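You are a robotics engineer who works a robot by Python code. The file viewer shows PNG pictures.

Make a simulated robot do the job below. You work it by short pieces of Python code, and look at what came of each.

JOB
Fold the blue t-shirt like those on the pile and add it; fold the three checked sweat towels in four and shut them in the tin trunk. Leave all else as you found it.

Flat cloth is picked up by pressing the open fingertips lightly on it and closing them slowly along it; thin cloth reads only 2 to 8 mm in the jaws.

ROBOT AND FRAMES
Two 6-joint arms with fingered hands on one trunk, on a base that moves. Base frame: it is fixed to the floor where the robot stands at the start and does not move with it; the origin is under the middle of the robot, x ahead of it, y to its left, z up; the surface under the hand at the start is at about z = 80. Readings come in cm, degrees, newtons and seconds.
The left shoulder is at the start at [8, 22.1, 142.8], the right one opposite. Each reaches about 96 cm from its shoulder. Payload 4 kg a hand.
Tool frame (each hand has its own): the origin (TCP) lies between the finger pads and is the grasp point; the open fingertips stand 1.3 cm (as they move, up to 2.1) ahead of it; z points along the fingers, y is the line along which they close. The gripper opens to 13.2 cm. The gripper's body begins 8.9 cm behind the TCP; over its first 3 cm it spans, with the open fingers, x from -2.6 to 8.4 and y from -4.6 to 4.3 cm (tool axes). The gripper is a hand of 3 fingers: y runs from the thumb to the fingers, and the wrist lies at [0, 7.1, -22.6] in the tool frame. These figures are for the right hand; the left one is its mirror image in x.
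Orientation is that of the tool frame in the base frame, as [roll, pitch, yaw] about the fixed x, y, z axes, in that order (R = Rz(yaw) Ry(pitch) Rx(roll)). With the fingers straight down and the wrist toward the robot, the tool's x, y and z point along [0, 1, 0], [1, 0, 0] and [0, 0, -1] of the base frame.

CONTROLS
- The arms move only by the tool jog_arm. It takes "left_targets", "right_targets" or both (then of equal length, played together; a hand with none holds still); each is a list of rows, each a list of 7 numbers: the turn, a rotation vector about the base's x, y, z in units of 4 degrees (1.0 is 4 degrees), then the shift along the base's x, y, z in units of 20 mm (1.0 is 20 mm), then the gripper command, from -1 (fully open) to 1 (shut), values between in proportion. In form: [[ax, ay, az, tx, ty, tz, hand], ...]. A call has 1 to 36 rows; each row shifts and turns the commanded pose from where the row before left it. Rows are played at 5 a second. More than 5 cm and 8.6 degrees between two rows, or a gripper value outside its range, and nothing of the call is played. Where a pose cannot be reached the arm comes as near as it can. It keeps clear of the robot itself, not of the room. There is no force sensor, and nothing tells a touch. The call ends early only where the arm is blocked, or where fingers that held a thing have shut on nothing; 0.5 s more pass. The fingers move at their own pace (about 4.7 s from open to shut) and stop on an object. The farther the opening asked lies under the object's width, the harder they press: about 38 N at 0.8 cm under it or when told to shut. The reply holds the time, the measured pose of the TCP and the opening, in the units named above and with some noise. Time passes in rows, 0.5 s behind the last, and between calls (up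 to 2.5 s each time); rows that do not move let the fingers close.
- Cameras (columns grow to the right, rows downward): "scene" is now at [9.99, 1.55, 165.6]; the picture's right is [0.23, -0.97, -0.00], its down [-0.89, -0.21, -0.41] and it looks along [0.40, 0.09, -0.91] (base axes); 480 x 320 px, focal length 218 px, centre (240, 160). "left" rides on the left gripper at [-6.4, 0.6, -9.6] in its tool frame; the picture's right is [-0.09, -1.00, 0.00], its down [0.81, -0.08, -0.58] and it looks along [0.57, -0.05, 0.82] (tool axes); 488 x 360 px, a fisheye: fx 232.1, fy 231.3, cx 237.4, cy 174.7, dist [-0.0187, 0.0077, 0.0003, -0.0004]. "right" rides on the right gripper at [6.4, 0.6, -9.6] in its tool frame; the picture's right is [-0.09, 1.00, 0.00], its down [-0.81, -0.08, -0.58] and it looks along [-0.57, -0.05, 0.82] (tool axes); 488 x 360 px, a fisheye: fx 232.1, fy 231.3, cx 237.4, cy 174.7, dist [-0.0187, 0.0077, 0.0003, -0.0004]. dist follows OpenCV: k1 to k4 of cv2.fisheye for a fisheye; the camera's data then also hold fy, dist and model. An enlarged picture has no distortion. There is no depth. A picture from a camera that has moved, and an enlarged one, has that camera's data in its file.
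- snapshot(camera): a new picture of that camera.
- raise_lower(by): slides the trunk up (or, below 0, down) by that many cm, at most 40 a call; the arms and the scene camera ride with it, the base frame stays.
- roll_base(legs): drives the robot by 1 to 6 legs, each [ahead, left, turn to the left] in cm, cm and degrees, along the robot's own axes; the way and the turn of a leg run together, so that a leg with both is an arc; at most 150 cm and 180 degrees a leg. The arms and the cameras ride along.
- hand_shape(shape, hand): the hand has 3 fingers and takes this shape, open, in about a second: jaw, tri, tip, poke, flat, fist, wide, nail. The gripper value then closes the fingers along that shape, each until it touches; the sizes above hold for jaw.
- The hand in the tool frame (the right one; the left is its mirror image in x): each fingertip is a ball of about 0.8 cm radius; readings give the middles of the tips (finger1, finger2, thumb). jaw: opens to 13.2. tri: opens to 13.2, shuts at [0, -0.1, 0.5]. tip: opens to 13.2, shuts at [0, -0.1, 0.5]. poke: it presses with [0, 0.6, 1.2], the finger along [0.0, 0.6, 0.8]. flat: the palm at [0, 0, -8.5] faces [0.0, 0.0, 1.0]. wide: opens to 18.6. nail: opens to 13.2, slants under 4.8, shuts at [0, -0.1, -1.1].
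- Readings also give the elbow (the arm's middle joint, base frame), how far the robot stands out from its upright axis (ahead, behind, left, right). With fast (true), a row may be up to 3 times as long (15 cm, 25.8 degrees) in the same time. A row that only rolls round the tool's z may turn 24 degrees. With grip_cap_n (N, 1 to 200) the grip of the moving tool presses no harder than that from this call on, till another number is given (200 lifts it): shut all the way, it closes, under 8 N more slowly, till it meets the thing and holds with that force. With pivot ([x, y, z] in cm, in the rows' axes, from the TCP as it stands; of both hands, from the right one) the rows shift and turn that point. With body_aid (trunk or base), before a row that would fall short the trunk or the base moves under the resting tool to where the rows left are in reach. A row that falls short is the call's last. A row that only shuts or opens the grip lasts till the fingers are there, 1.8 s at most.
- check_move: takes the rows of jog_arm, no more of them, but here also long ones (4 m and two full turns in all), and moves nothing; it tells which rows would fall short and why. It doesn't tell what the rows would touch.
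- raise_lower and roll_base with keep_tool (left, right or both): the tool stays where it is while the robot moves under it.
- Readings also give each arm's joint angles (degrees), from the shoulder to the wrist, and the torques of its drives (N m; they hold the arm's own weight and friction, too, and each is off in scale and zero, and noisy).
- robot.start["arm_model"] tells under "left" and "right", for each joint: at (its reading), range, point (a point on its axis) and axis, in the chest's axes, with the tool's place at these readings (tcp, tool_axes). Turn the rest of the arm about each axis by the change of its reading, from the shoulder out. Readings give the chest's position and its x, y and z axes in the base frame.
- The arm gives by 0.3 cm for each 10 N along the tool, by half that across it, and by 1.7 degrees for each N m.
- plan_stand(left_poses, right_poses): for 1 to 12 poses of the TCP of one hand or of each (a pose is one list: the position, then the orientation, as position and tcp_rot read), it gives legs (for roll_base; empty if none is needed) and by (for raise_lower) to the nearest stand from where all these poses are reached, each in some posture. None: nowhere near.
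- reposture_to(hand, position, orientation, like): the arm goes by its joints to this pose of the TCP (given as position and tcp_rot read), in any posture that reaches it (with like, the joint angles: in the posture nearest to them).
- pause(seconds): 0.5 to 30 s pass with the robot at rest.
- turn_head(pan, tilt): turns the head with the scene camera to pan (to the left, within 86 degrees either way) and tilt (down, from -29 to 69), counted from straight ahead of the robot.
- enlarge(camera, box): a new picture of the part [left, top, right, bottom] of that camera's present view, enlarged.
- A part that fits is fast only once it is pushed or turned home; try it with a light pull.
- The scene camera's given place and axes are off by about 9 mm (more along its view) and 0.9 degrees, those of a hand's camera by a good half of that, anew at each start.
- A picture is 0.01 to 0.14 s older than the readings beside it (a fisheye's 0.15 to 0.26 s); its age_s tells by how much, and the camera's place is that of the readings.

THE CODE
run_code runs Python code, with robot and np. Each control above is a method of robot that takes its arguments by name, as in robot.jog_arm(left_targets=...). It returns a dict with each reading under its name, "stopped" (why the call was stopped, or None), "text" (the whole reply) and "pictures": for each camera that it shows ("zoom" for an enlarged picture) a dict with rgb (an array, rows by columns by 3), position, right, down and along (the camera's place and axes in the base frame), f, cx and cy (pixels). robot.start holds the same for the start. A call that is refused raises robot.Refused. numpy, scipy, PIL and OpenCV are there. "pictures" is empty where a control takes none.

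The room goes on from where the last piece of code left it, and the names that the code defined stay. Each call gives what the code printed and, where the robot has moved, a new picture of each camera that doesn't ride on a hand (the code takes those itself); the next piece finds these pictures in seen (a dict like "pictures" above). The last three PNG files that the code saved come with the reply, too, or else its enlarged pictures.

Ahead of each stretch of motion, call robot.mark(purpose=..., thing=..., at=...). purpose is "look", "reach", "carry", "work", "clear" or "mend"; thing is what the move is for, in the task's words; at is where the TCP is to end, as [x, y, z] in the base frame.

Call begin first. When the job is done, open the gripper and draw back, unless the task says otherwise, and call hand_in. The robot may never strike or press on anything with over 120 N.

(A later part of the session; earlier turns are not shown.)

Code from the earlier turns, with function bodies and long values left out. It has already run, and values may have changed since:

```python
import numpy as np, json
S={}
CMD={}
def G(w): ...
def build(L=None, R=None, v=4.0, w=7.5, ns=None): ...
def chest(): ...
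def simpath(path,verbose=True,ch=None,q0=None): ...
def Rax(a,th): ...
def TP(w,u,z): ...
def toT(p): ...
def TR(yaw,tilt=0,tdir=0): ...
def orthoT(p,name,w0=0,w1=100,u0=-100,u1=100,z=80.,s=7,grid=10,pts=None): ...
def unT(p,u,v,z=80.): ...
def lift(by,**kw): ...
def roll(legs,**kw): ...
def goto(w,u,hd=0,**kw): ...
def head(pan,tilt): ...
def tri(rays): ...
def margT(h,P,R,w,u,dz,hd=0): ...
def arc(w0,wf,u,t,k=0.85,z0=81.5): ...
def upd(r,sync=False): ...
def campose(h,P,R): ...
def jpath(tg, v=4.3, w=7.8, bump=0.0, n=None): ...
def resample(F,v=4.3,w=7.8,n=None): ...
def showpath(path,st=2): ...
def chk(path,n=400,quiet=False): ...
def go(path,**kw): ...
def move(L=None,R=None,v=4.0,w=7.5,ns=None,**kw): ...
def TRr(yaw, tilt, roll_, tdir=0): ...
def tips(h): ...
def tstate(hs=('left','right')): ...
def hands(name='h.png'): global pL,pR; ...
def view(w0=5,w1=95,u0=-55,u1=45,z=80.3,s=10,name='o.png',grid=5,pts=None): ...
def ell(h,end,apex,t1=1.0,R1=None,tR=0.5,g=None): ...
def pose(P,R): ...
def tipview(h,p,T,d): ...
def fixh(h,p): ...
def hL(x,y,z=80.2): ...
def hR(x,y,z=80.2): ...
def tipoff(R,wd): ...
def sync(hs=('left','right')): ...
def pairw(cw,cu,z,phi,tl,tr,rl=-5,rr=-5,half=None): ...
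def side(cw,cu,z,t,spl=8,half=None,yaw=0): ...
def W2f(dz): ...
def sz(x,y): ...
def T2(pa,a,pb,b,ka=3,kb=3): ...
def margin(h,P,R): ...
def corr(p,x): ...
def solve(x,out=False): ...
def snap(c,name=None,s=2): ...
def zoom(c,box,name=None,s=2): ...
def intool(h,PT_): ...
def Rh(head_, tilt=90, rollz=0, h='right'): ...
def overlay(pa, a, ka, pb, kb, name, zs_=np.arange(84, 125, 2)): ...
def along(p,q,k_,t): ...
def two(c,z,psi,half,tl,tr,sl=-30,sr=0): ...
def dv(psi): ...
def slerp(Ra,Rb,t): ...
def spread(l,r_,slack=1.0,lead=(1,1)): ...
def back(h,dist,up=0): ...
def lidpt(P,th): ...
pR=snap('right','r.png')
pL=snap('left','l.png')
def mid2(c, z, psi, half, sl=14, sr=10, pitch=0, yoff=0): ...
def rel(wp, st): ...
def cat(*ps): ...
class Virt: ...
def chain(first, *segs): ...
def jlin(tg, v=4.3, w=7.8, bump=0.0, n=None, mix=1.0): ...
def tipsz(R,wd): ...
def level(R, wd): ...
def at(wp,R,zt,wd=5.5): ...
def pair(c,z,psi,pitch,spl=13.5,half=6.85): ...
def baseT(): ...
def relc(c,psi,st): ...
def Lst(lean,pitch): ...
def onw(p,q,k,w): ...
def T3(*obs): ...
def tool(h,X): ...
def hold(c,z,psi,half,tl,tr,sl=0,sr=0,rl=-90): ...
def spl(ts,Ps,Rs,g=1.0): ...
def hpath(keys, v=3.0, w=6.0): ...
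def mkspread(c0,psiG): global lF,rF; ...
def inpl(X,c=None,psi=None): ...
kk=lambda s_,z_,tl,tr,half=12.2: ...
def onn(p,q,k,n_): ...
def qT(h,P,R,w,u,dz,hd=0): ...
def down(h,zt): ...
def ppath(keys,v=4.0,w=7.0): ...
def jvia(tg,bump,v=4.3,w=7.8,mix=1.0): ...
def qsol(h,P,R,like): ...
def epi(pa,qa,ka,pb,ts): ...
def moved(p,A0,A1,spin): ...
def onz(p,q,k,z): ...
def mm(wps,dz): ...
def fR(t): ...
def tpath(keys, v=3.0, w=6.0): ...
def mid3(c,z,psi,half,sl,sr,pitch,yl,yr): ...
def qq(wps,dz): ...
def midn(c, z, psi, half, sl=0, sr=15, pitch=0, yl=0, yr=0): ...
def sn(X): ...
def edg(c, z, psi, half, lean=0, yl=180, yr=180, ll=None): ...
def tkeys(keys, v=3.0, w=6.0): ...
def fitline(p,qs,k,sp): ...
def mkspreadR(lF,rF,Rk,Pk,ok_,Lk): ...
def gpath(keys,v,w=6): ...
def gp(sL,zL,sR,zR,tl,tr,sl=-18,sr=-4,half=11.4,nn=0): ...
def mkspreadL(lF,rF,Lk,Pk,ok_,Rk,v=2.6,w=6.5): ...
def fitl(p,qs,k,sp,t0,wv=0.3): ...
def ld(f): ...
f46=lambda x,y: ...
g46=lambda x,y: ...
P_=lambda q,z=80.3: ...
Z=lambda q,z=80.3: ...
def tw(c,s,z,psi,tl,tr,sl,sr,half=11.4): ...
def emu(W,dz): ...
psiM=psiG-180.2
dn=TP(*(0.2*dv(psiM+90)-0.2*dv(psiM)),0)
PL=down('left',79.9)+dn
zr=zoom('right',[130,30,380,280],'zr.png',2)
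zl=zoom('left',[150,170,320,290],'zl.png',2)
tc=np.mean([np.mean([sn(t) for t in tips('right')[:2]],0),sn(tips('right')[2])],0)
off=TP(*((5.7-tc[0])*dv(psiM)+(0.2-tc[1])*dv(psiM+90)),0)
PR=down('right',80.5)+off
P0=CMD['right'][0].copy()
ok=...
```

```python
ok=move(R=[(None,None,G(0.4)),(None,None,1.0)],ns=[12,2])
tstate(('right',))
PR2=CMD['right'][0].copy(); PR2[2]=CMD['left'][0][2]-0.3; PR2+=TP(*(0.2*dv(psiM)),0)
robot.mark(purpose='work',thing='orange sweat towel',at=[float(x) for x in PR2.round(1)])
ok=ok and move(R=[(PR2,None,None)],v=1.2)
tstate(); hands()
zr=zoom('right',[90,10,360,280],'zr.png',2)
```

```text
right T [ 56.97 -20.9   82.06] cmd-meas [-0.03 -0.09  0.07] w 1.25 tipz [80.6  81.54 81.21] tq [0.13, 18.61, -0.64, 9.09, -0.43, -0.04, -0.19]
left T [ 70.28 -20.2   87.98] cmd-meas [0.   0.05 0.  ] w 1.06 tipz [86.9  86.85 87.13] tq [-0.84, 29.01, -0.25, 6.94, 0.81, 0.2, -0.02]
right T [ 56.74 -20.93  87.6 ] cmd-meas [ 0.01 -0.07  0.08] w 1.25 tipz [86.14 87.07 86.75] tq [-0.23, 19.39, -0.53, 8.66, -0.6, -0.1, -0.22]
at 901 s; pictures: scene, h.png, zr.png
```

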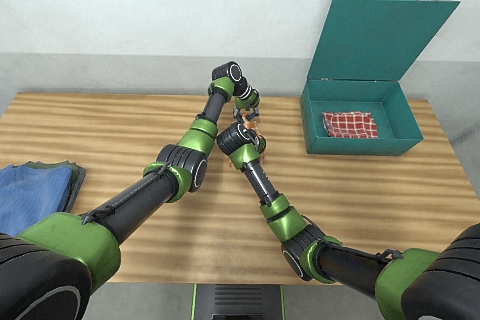

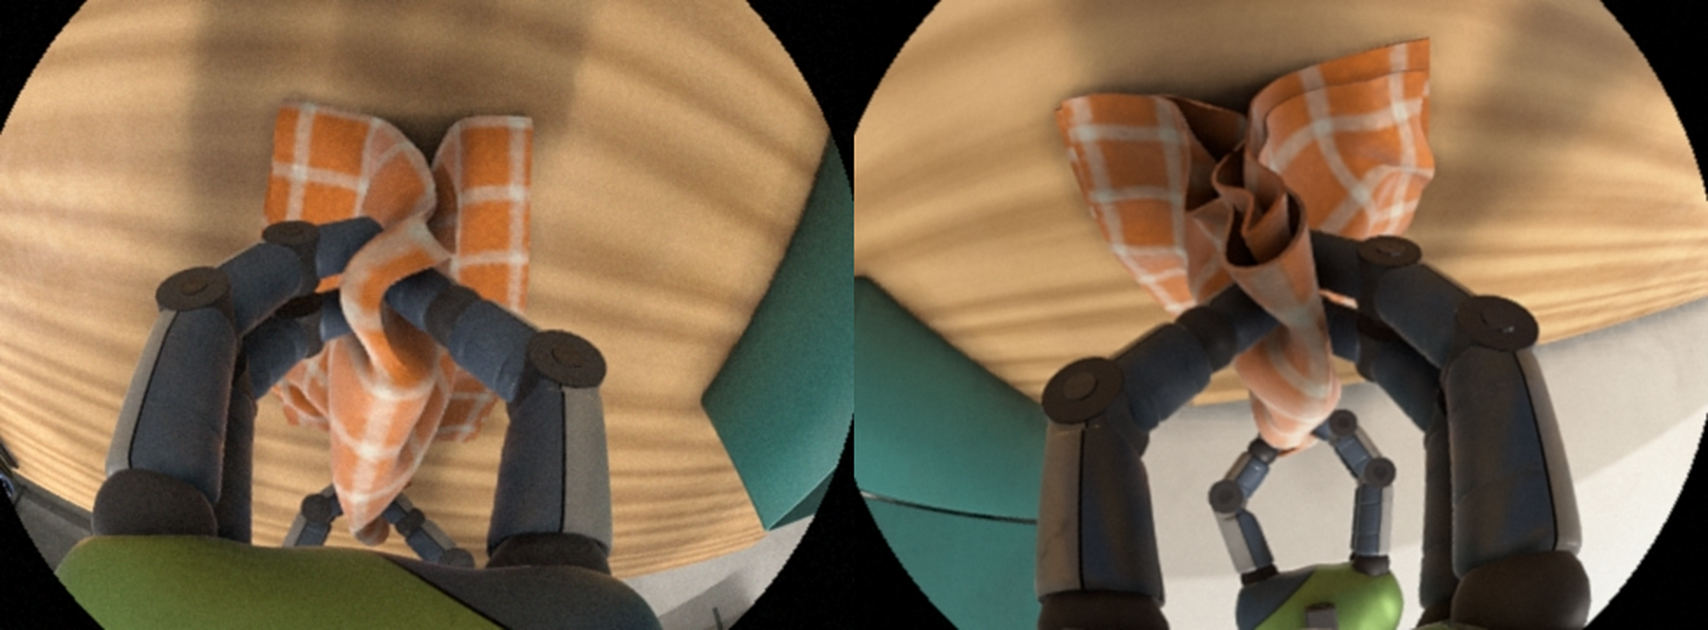

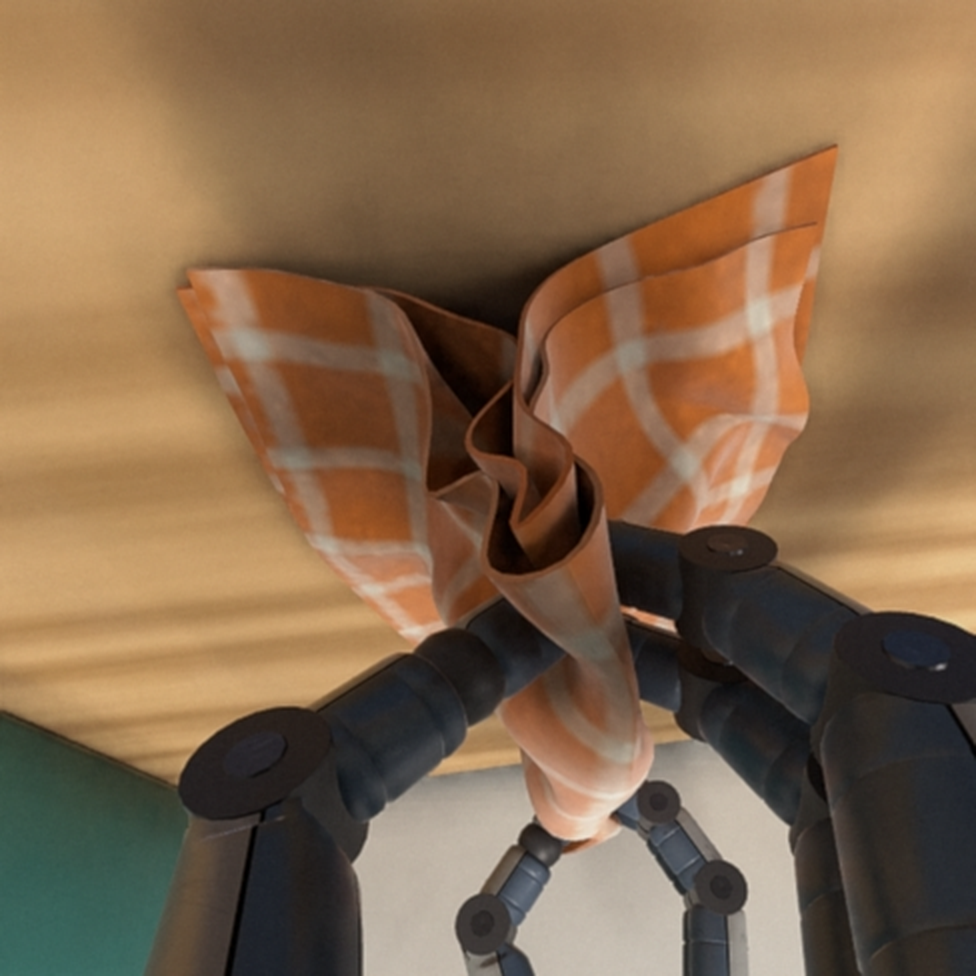

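```python
robot.mark(purpose='carry',thing='orange sweat towel',at=[float(x) for x in TP(69.6,-73,87.5).round(1)])
lift(8.0)
cN=(toT(CMD['left'][0])+toT(CMD['right'][0]))/2; o=toT(CMD['right'][0]-CMD['left'][0]); ps0=np.degrees(np.arctan2(o[1],o[0])); h0=np.linalg.norm(o[:2])/2
cc,pp=relc((76,-66),-95,(2.5,-69.5,3,0)); print(cN,ps0,h0,cc,pp,chest()[0][2]-142.8)
hf=6.95
keys=[(cN[0],cN[1],cN[2],ps0,h0,-1,25,0,0),(66.5,-19,101,-150,hf,4,21,4,-3),(71,-16.5,106.5,-120,hf,9,16,14,-8),(cc[0],cc[1],110.5,pp,hf,12.5,12.5,27,-15)]
pth=ppath(keys,v=[2.4,2.6,2.6],w=6)
showpath(pth,2); simpath(pth)
ok=go(pth)
tstate(); hands()
zs=zoom('scene',[185,60,305,180],'z.png',2)
```

```text
[ 63.56220779 -20.54402507  95.72      ] -176.80512749102235 6.781506101154814 [ 75.55634186 -14.60115895] -93.8 3.030000000000001
left [[71, -18, 98], [72, -16, 100], [73, -14, 102], [74, -12, 104], [74, -10, 106], [75, -9, 109], [76, -8, 110]]
right [[58, -22, 98], [60, -22, 100], [62, -23, 102], [65, -23, 104], [68, -23, 106], [71, -22, 109], [75, -22, 110]]
left rows 14 maxerr 0.00 bad [] qmin [-15.  25.   0.  54.  25. -80. 111.] qmax [ -3.  41.   0.  94.  38. -54. 161.] end [ -4.  25.   0.  94.  25. -54. 161.] step 4
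right rows 14 maxerr 0.00 bad [] qmin [ -32.   11.    0.   93.  -44. -102. -136.] qmax [-19.  26.   0. 102. -26. -59. -68.] end [ -19.   26.    0.   93.  -26.  -59. -136.] step 6
left T [ 75.96  -7.64 110.64] cmd-meas [ 0.05 -0.02 -0.14] w 1.03 tipz [109.15 109.27 110.09] tq [0.37, 24.28, -1.01, 7.8, 0.43, 0.81, -0.13]
right T [ 75.05 -21.55 110.57] cmd-meas [ 0.05  0.01 -0.07] w 1.25 tipz [108.81 109.41 110.12] tq [1.57, 24.38, 0.1, 10.23, -0.27, 0.2, -0.21]
at 907 s; pictures: scene, h.png, z.png
```

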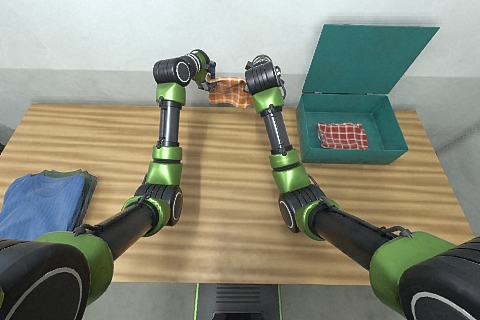

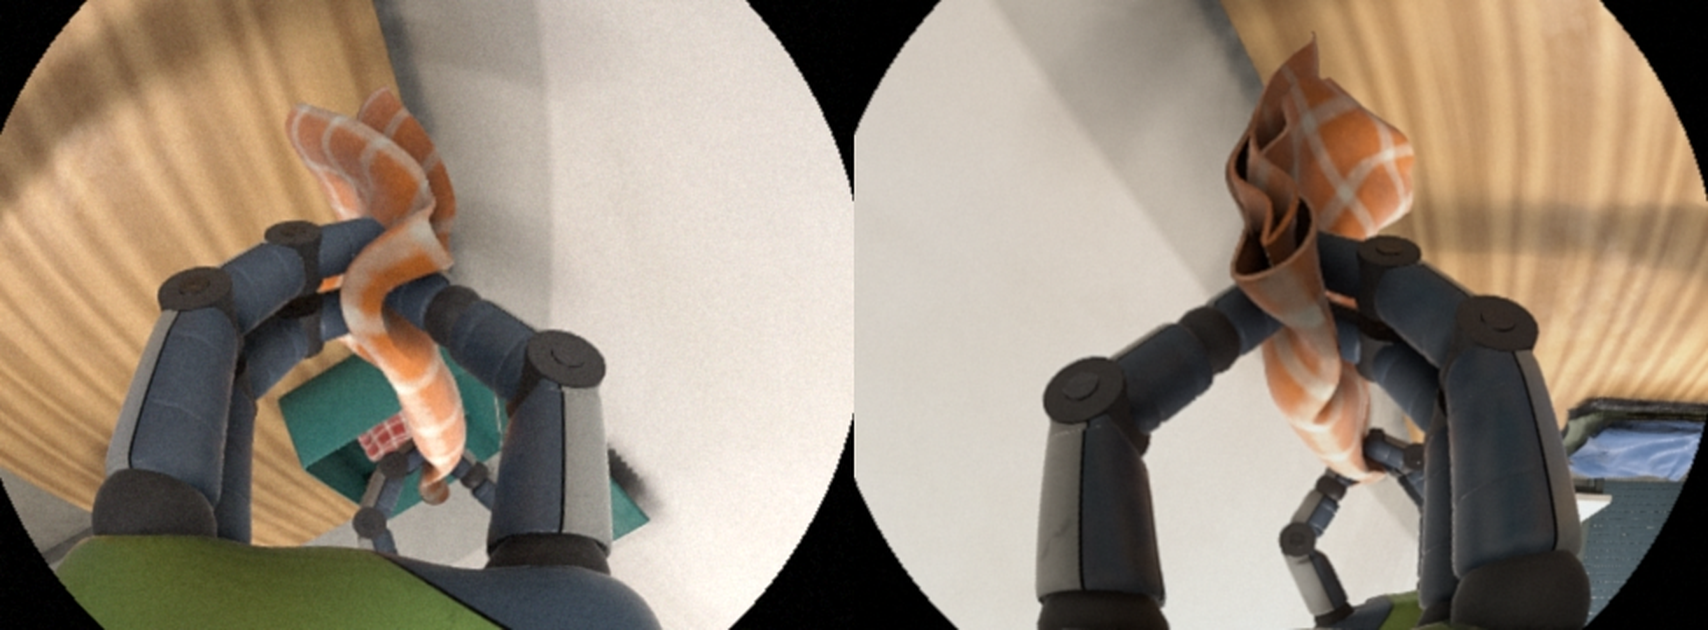

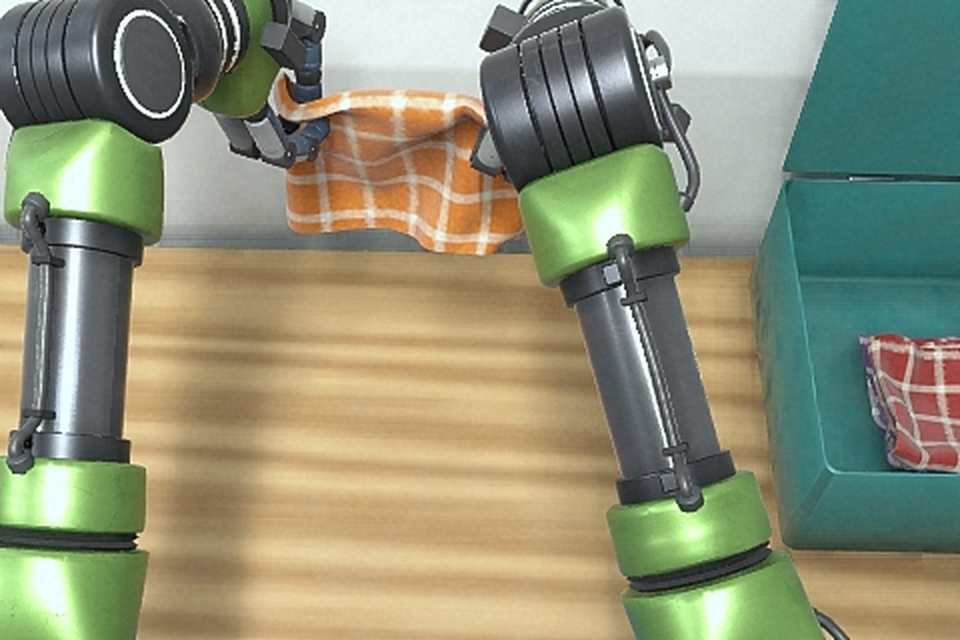

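```python
goto(2.5,-69.5,0)
bw,bu,bh=baseT()
tstate(); hands()
zs=zoom('scene',[190,65,290,160],'z.png',2)
```

```text
base T [  2.1 -68.5   0. ] -0.3
left T [ 76.41 -58.27 110.65] cmd-meas [0. 0. 0.] w 1.03 tipz [109.16 109.28 110.1 ] tq [-0.47, 24.52, -1.04, 8.02, 0.45, 0.85, -0.15]
right T [ 75.13 -72.17 110.59] cmd-meas [0. 0. 0.] w 1.25 tipz [108.83 109.43 110.14] tq [-0.38, 25.76, 0.3, 9.27, -0.38, 0.4, -0.2]
at 911 s; pictures: scene, h.png, z.png
```

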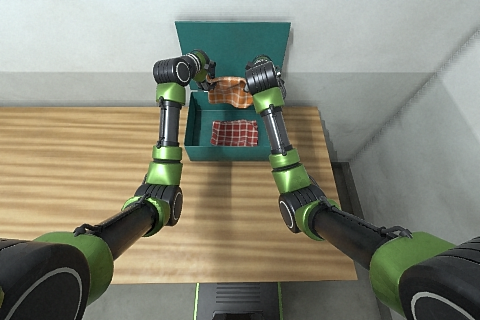

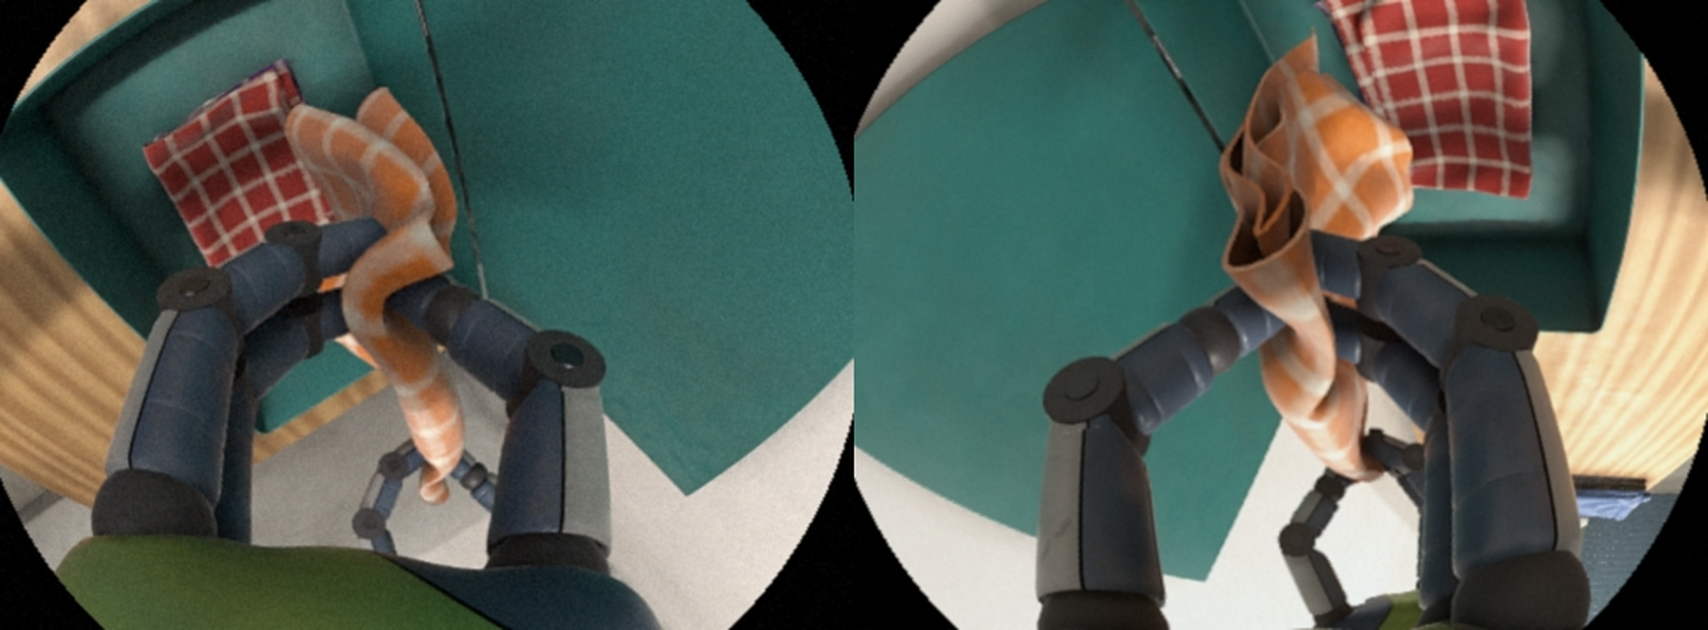

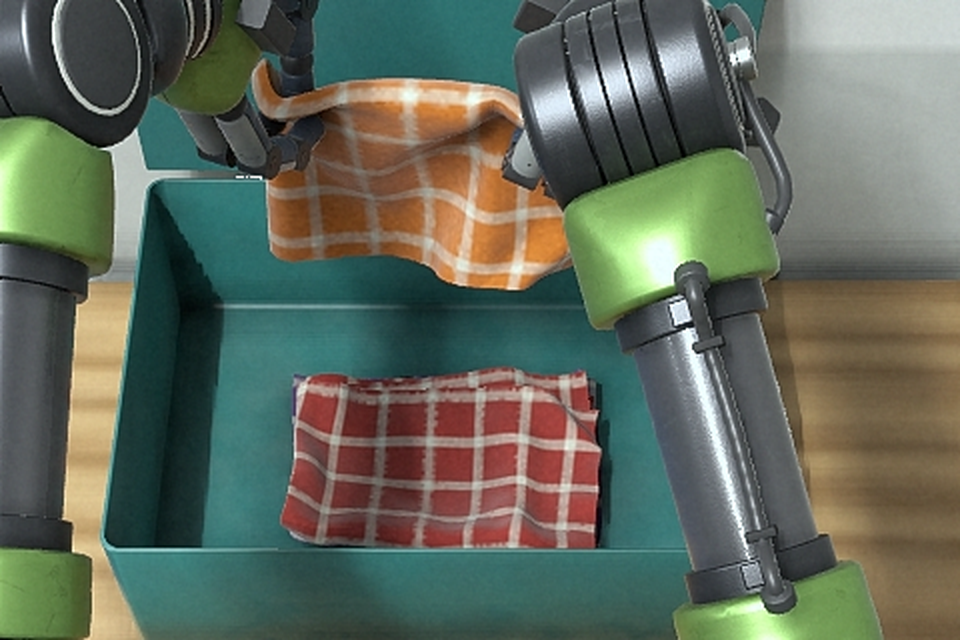

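```python
print('red near-left',T3((zs,(280,522),2),(pR,(1529-854,196),1.75),(pL,(144,149),1.75)))
print('red far-left',T3((zs,(308,376),2),(pL,(277,70),1.75)))
print('orange near-left bottom',T3((zs,(273,255),2),(pL,(293,108),1.75)))
print('bulge',T3((zs,(525,290),2),(pR,(1412-854,150),1.75)),T3((zs,(460,286),2),(pR,(1410-854,205),1.75)))
for z in(97,98): print(onz(pR,(1315-854,35),1.75,z).round(1),onz(pL,(385,88),1.75,z).round(1))
zr=zoom('right',[280,0,400,120],'zr.png',2)
zl=zoom('left',[70,20,200,160],'zl.png',2)
```

```text
red near-left (array([ 66.5, -55.7,  84.1]), [0.31, 0.25, 0.17])
red far-left (array([ 80. , -56.3,  82.7]), [0.15, 0.15])
orange near-left bottom (array([ 77.7, -55.8,  97.8]), [0.11, 0.11])
bulge (array([ 72.8, -71.2, 100.5]), [0.21, 0.21]) (array([ 73.9, -67.3,  99.6]), [0.24, 0.24])
[ 76.7 -76.7  97. ] [ 83.5 -57.5  97. ]
[ 76.3 -76.9  98. ] [ 83.1 -57.2  98. ]
at 911 s; pictures: zr.png, zl.png
```

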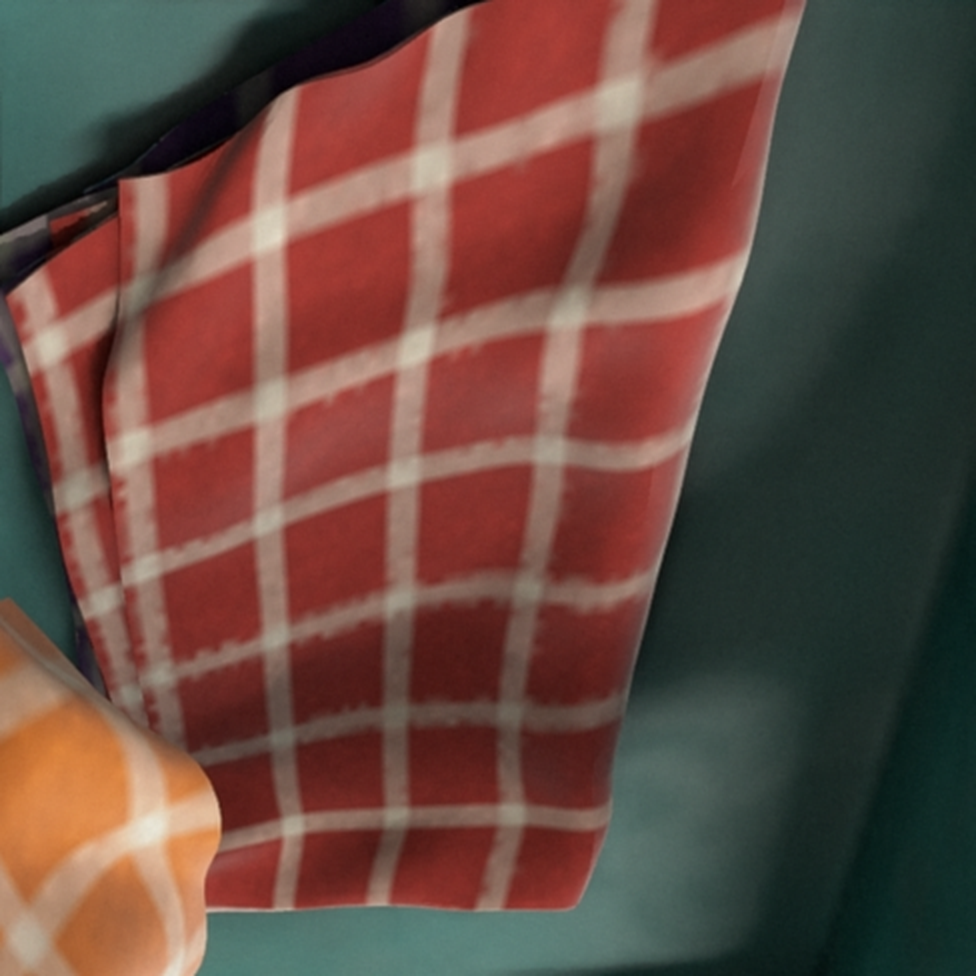

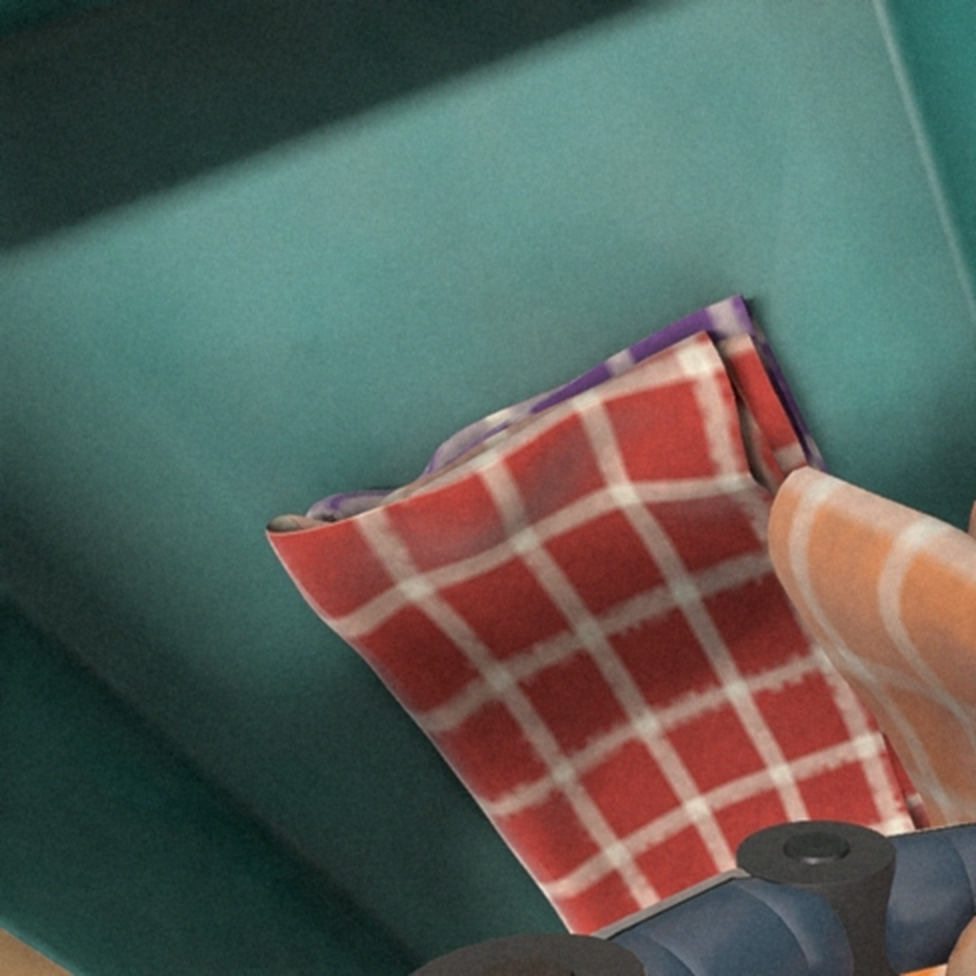

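```python
cN=(toT(CMD['left'][0])+toT(CMD['right'][0]))/2; o=toT(CMD['right'][0]-CMD['left'][0]); ps0=np.degrees(np.arctan2(o[1],o[0]))
hf=7.15; uL=-65.4
keysO=[(cN[0],cN[1],110.6,ps0,6.98,12.5,12.5,27,-15),(81.3,uL,103.6,-93,hf,11.5,11.5,29,-14),(84.2,uL,96.2,-91,hf,11.5,11.5,30,-13),(80.4,uL,94.6,-91,hf,11.5,11.5,30,-13),(76.4,uL,92.0,-91,hf,11.5,11.5,27,-13),(73.4,uL,89.4,-91,hf,11.5,11.5,22,-13),(71.5,uL,88.0,-91,hf,11.5,11.5,16,-13),(70.1,uL,87.2,-91,hf,11.5,11.5,12,-13)]
pth=ppath(keysO,v=[3,2.6,1.4,1.5,1.5,1.3,1.1])
simpath(pth)
robot.mark(purpose='carry',thing='orange sweat towel',at=[float(x) for x in pth['right'][-1][0].round(1)])
ok=go(pth)
tstate(); hands()
zs=zoom('scene',[180,90,290,180],'z.png',2)
```

```text
left rows 22 maxerr 0.02 bad [] qmin [ -6.  18.   0.  56.  21. -50. 143.] qmax [ -4.  33.   0.  90.  38. -21. 164.] end [ -6.  18.   0.  72.  21. -37. 164.] step 6
right rows 22 maxerr 0.02 bad [] qmin [ -19.   20.    0.   52.  -37.  -54. -135.] qmax [ -15.   35.    0.   89.  -21.  -24. -122.] end [ -18.   20.    0.   69.  -21.  -41. -135.] step 7
left T [ 70.23 -58.38  87.28] cmd-meas [-0.01  0.13 -0.08] w 1.03 tipz [85.85 86.17 86.59] tq [0.32, 19.79, -0.38, 8.31, 0.13, 0.5, -0.11]
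right T [ 69.99 -72.69  87.19] cmd-meas [-0.01  0.14  0.01] w 1.22 tipz [85.7  86.15 86.61] tq [-0.03, 24.2, -0.86, 9.81, -0.41, 0.15, -0.28]
at 917 s; pictures: scene, h.png, z.png
```

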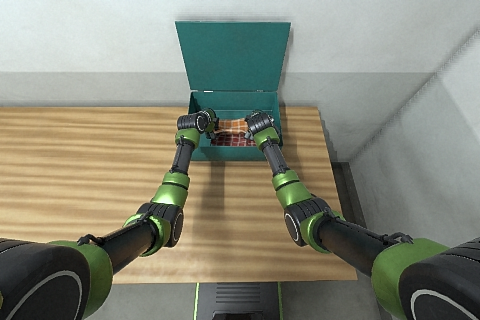

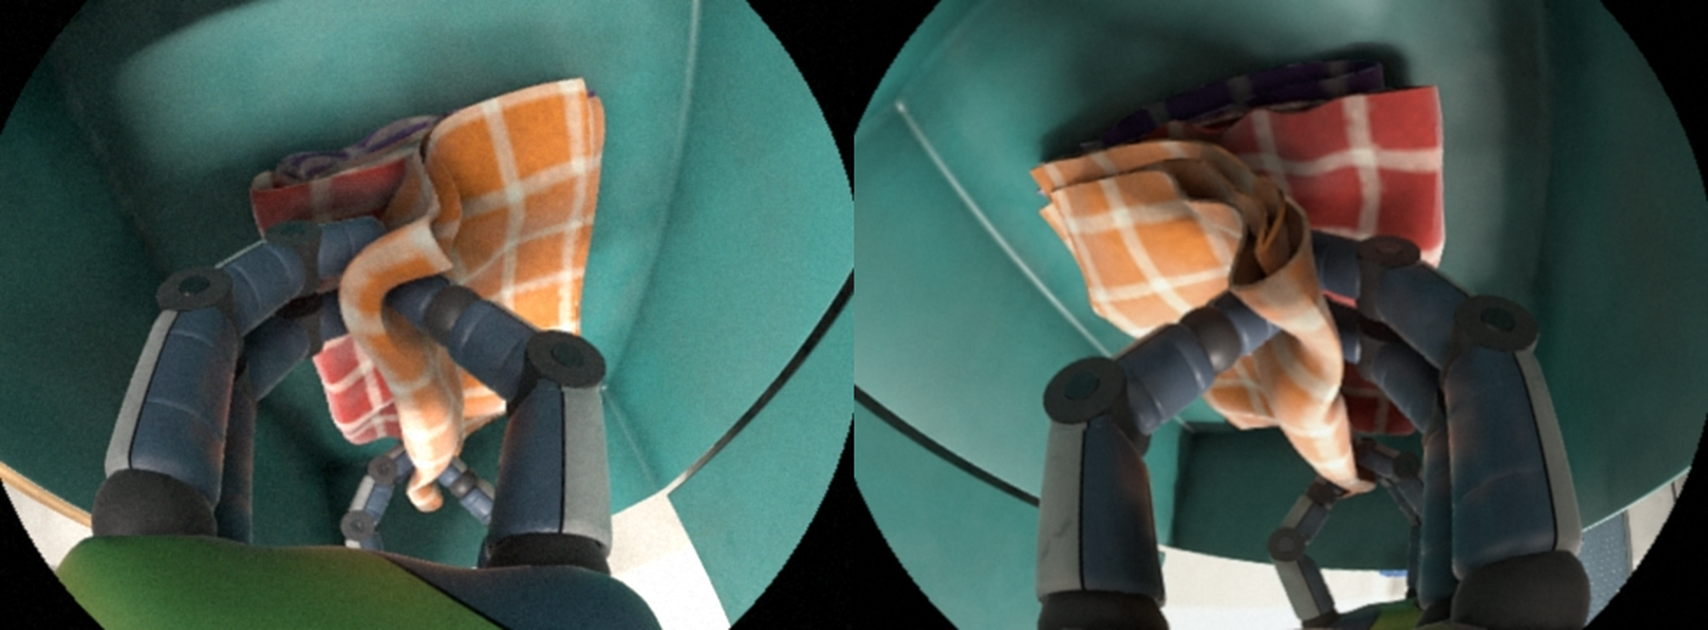

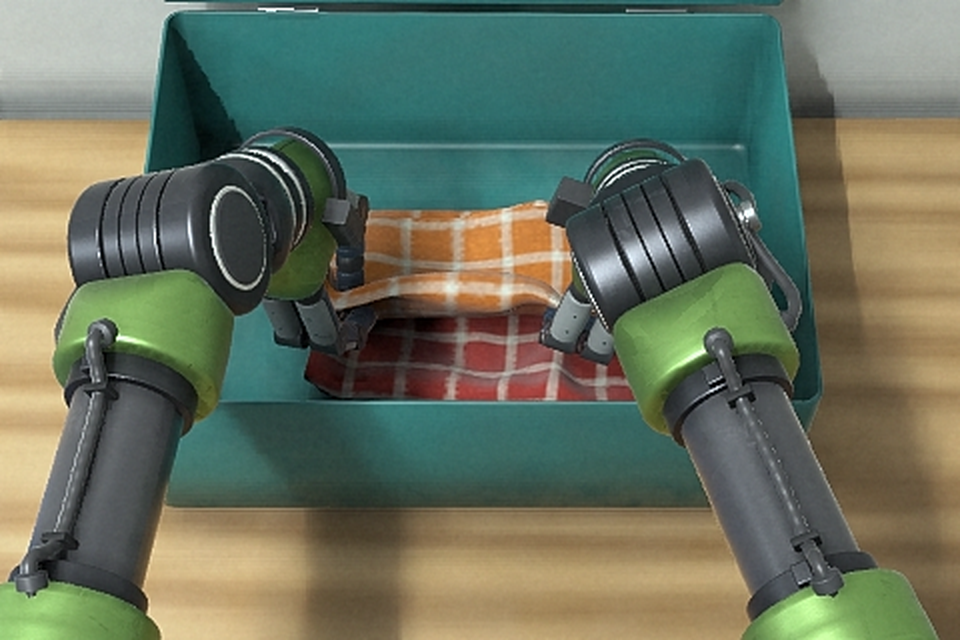

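```python
robot.mark(purpose='clear',thing='orange sweat towel',at=[float(x) for x in (CMD['right'][0]+TP(-2,0,17)).round(1)])
L0,R0=CMD['left'][0].copy(),CMD['right'][0].copy()
s1=TP(-1.3,0,-0.4); s2=TP(-2.5,0,-0.3); s3=TP(-2.9,0,4.5)
ok=move(L=[(L0+s1,None,None),(L0+s2,None,G(3.8)),(L0+s3,None,G(4.5)),(L0+TP(-2.5,1,17),None,None)],
        R=[(R0+s1,None,None),(R0+s2,None,G(3.8)),(R0+s3,None,G(4.5)),(R0+TP(-2.5,-1,17),None,None)],v=[0.7,1,1.5,3.8],ns=[0,6,0,0])
tstate(); hands()
zs=zoom('scene',[190,95,280,170],'z.png',2)
```

```text
left hand would fall short: row 16 (row 16: joint 6 at its end (1 is at the shoulder); short by 2.1 cm and 1.0 degrees; the last pose is in reach with the trunk moved by 5.0 cm; with body_aid the robot looks for a place from which the rows are in reach)
left rows 16 maxerr 1.13 bad [14, 15] qmin [ -7.  13.   0.  73.  15. -65. 164.] qmax [ -5.  17.   0. 101.  21. -38. 172.] end [ -5.  17.   0. 101.  15. -65. 172.] step 5
right rows 16 maxerr 0.01 bad [] qmin [ -19.   16.    0.   70.  -21.  -69. -146.] qmax [ -18.   20.    0.   98.  -14.  -42. -134.] end [ -18.   20.    0.   98.  -14.  -69. -146.] step 5
Traceback (most recent call last):
  File "code420", line 4, in <module>
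    ok=move(L=[(L0+s1,None,None),(L0+s2,None,G(3.8)),(L0+s3,None,G(4.5)),(L0+TP(-2.5,1,17),None,None)],
  File "code15", line 14, in move
    def move(L=None,R=None,v=4.0,w=7.5,ns=None,**kw): return go(build(L,R,v,w,ns),**kw)
                                                             ~~^^^^^^^^^^^^^^^^^^^^^^^^
  File "code15", line 12, in go
    simpath(path); raise RuntimeError('not in reach; nothing moved')
                   ^^^^^^^^^^^^^^^^^^^^^^^^^^^^^^^^^^^^^^^^^^^^^^^^^
RuntimeError: not in reach; nothing moved
at 917 s; pictures: scene
```

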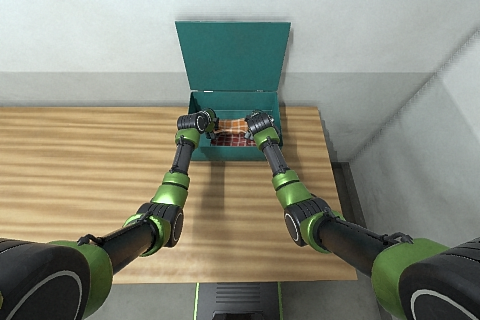

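```python
ok=move(L=[(L0+s1,None,None),(L0+s2,None,G(3.8)),(L0+s3,None,G(4.5)),(L0+TP(-2.0,0.5,9.5),None,None)],
        R=[(R0+s1,None,None),(R0+s2,None,G(3.8)),(R0+s3,None,G(4.5)),(R0+TP(-2.0,-0.5,9.5),None,None)],v=[0.7,1,1.5,2.6],ns=[0,6,0,0])
if ok: lift(7)
tstate(); hands()
zs=zoom('scene',[190,100,280,175],'z.png',2)
```

```text
left T [ 68.2  -57.82 103.72] cmd-meas [0. 0. 0.] w 4.41 tipz [101.55 101.89 103.33] tq [0.33, 20.12, -1.24, 8.2, 0.39, 0.51, -0.06]
right T [ 67.97 -73.23 103.71] cmd-meas [0. 0. 0.] w 4.37 tipz [101.75 102.22 103.05] tq [-0.11, 23.3, -0.4, 9.93, -0.13, 0.3, -0.04]
at 921 s; pictures: scene, h.png, z.png
```

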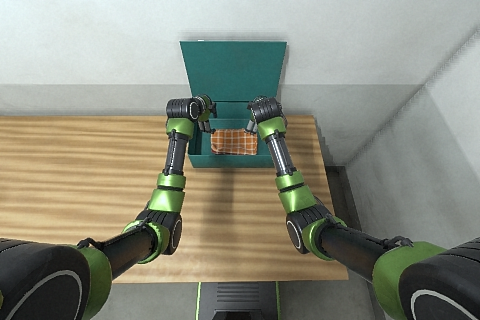

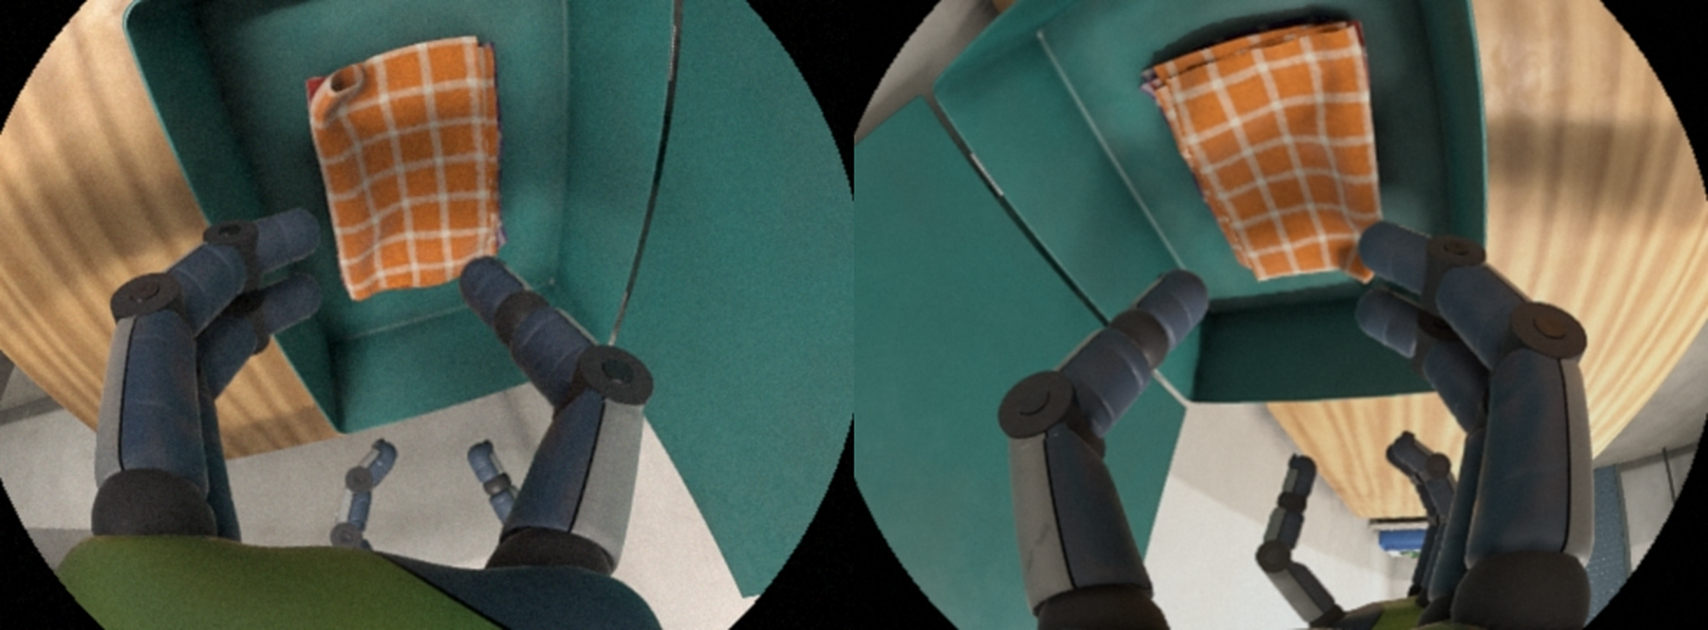

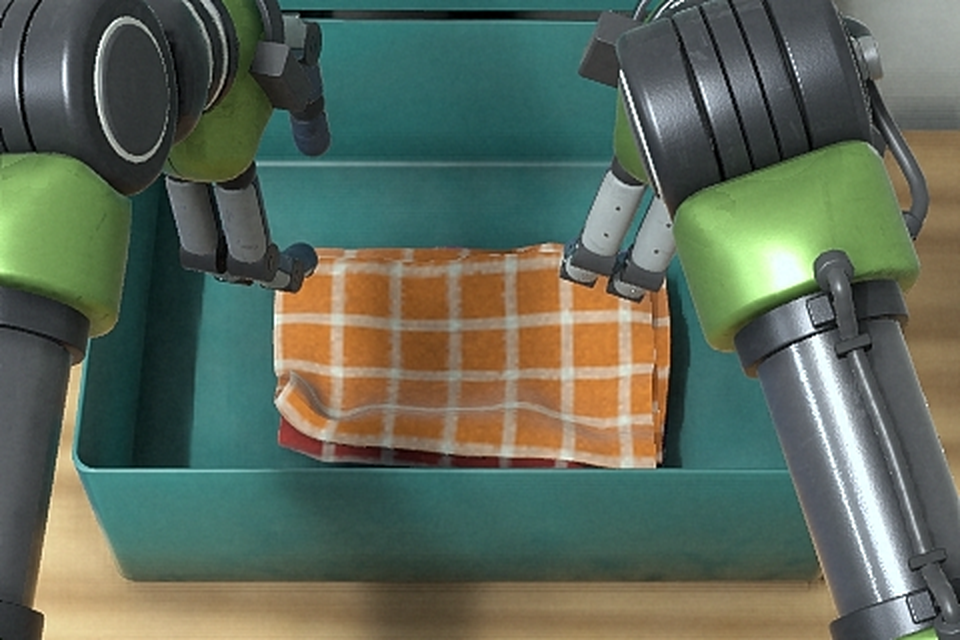

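```python
zl=zoom('left',[165,10,295,140],'zl.png',2)
z2=zoom('scene',[200,130,240,162],'z.png',2)
print(T3((zs,(290,375),2),(pL,(347,70),1.75)),T3((zs,(325,415),2),(pL,(325,118),1.75)),T3((zs,(455,408),2),(pL,(356,170),1.75)))
zr=zoom('right',[160,0,320,170],'zr.png',2)
```

```text
(array([ 69.4, -55.4,  85. ]), [0.39, 0.39]) (array([ 66.9, -58. ,  85.4]), [0.09, 0.09]) (array([ 68.5, -64.6,  82.7]), [0.62, 0.62])
at 921 s; pictures: zl.png, z.png, zr.png
```

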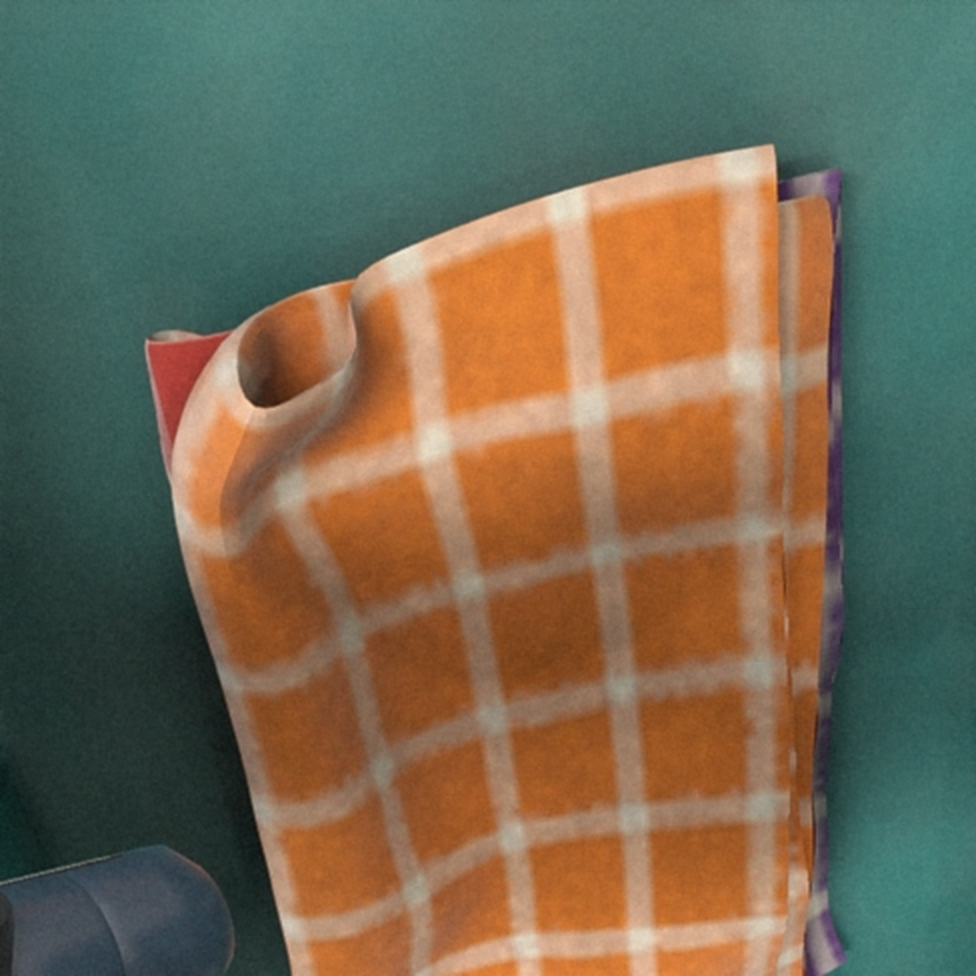

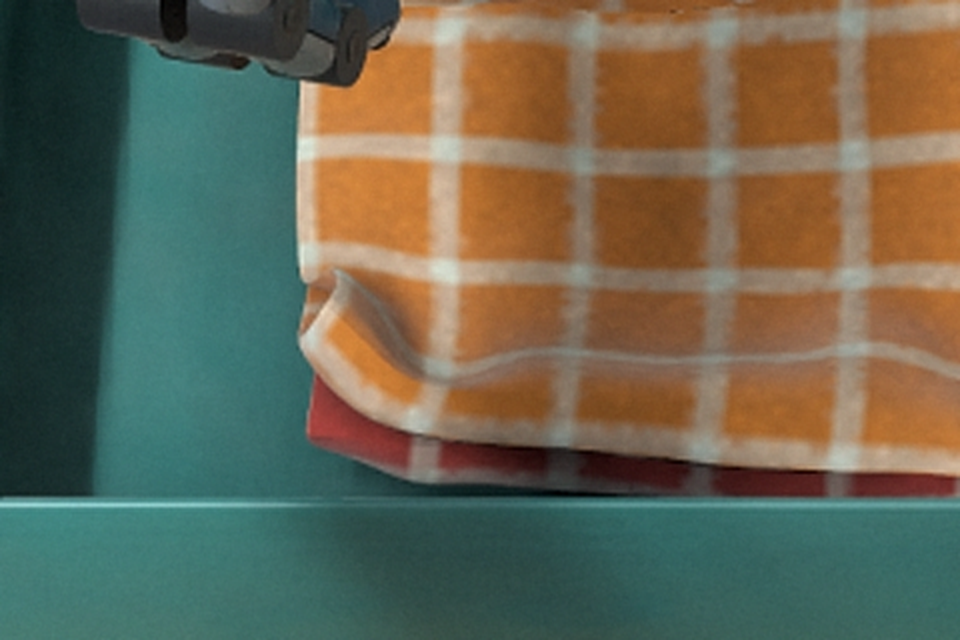

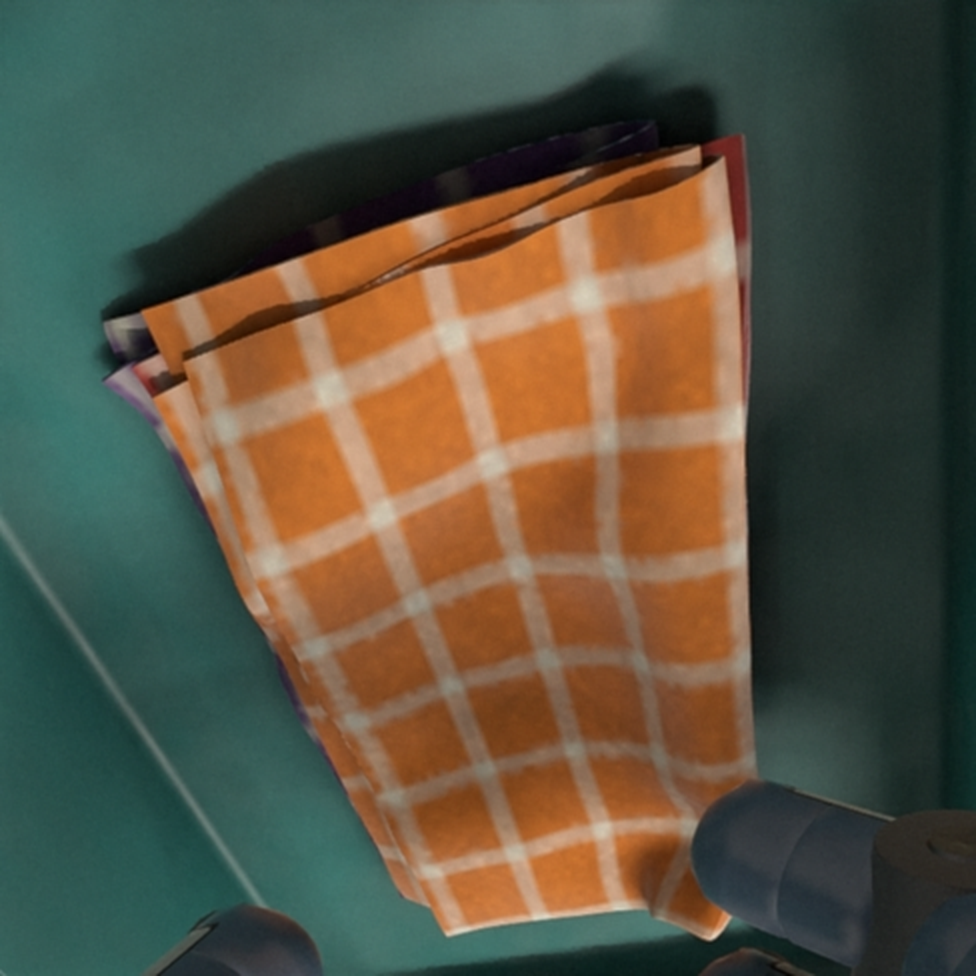

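```python
for nm,a,b in [('tube top',(265,407),(338,272)),('tube near',(238,358),(303,342)),('x 3rd',(432,440),(443,272)),('x 4th',(291,493),(440,375)),('edge 3rd',(403,268),(310,257)),('x3 col2',(469,586),(580,276)),('x4 col2',(350,635),(572,357)),('crease',(185,522),(422,420)),('x2',(590,407),(446,150))]:
    print(nm,T3((zl,a,2),(z2,b,2)))
print(tips('left').round(1), S['left_joint angles'])
```

```text
tube top (array([ 68.3, -56. ,  87.3]), [0.13, 0.13])
tube near (array([ 67.9, -55.3,  85.3]), [0.25, 0.25])
x 3rd (array([ 71.4, -58.3,  82.8]), [0.19, 0.19])
x 4th (array([ 68.2, -58.4,  83.3]), [0.23, 0.23])
edge 3rd (array([ 71.5, -55. ,  83.3]), [0.18, 0.18])
x3 col2 (array([ 71.7, -61.6,  82.4]), [0.22, 0.22])
x4 col2 (array([ 68.6, -61.6,  83.5]), [0.21, 0.21])
crease (array([ 66. , -58.1,  84.7]), [0.12, 0.12])
x2 (array([ 74.9, -58.2,  83.2]), [0.24, 0.24])
[[ 65.8 -56.1 102.4]
 [ 65.1 -58.3 102.7]
 [ 71.2 -58.6 104.1]] [-5.9, 14.2, 0.0, 92.9, 16.2, -54.4, 171.2]
at 921 s; pictures: none, as the robot has not moved
```

```python
Rl=Rax([0,0,1],np.radians(-8))@CMD['left'][1]
zt=84.3-min(tipsz(Rl,0.6))
print(zt)
robot.mark(purpose='work',thing='orange sweat towel',at=[float(x) for x in TP(67.2,-56,zt).round(1)])
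wp=[(TP(73,-57.3,93),Rl,G(1.8)),(TP(73,-57.3,zt+1.0),None,G(0.8)),(TP(70.5,-56.7,zt+0.2),None,None),(TP(67.2,-56,zt),None,None)]
pth=build(L=wp,v=[2.6,1.6,0.9,0.9]); simpath(pth)
ok=go(pth)
tstate(('left',)); print(tips('left').round(1))
robot.mark(purpose='clear',thing='orange sweat towel',at=[float(x) for x in TP(68.5,-56,100).round(1)])
ok=ok and move(L=[(TP(67.4,-56,zt+3),None,None),(TP(69,-56.5,100),None,None)],v=[1.2,3.5])
hands()
zl=zoom('left',[130,0,330,200],'zl.png',2)
z2=zoom('scene',[190,100,280,175],'z.png',2)
```

```text
86.02151355158158
left rows 16 maxerr 0.02 bad [] qmin [ -5.  16.   0.  40.  19. -51. 126.] qmax [ -2.  30.   0.  86.  51. -28. 167.] end [ -2.  17.   0.  58.  45. -33. 133.] step 8
left T [ 67.23 -56.02  86.15] cmd-meas [-0.03  0.02 -0.13] w 0.8 tipz [84.38 84.76 85.31] tq [-0.24, 19.12, -0.08, 8.64, 0.41, 0.3, 0.01]
[[ 66.8 -54.6  85.2]
 [ 65.8 -56.8  85.6]
 [ 68.5 -56.5  86.1]]
at 927 s; pictures: scene, h.png, zl.png, z.png
```

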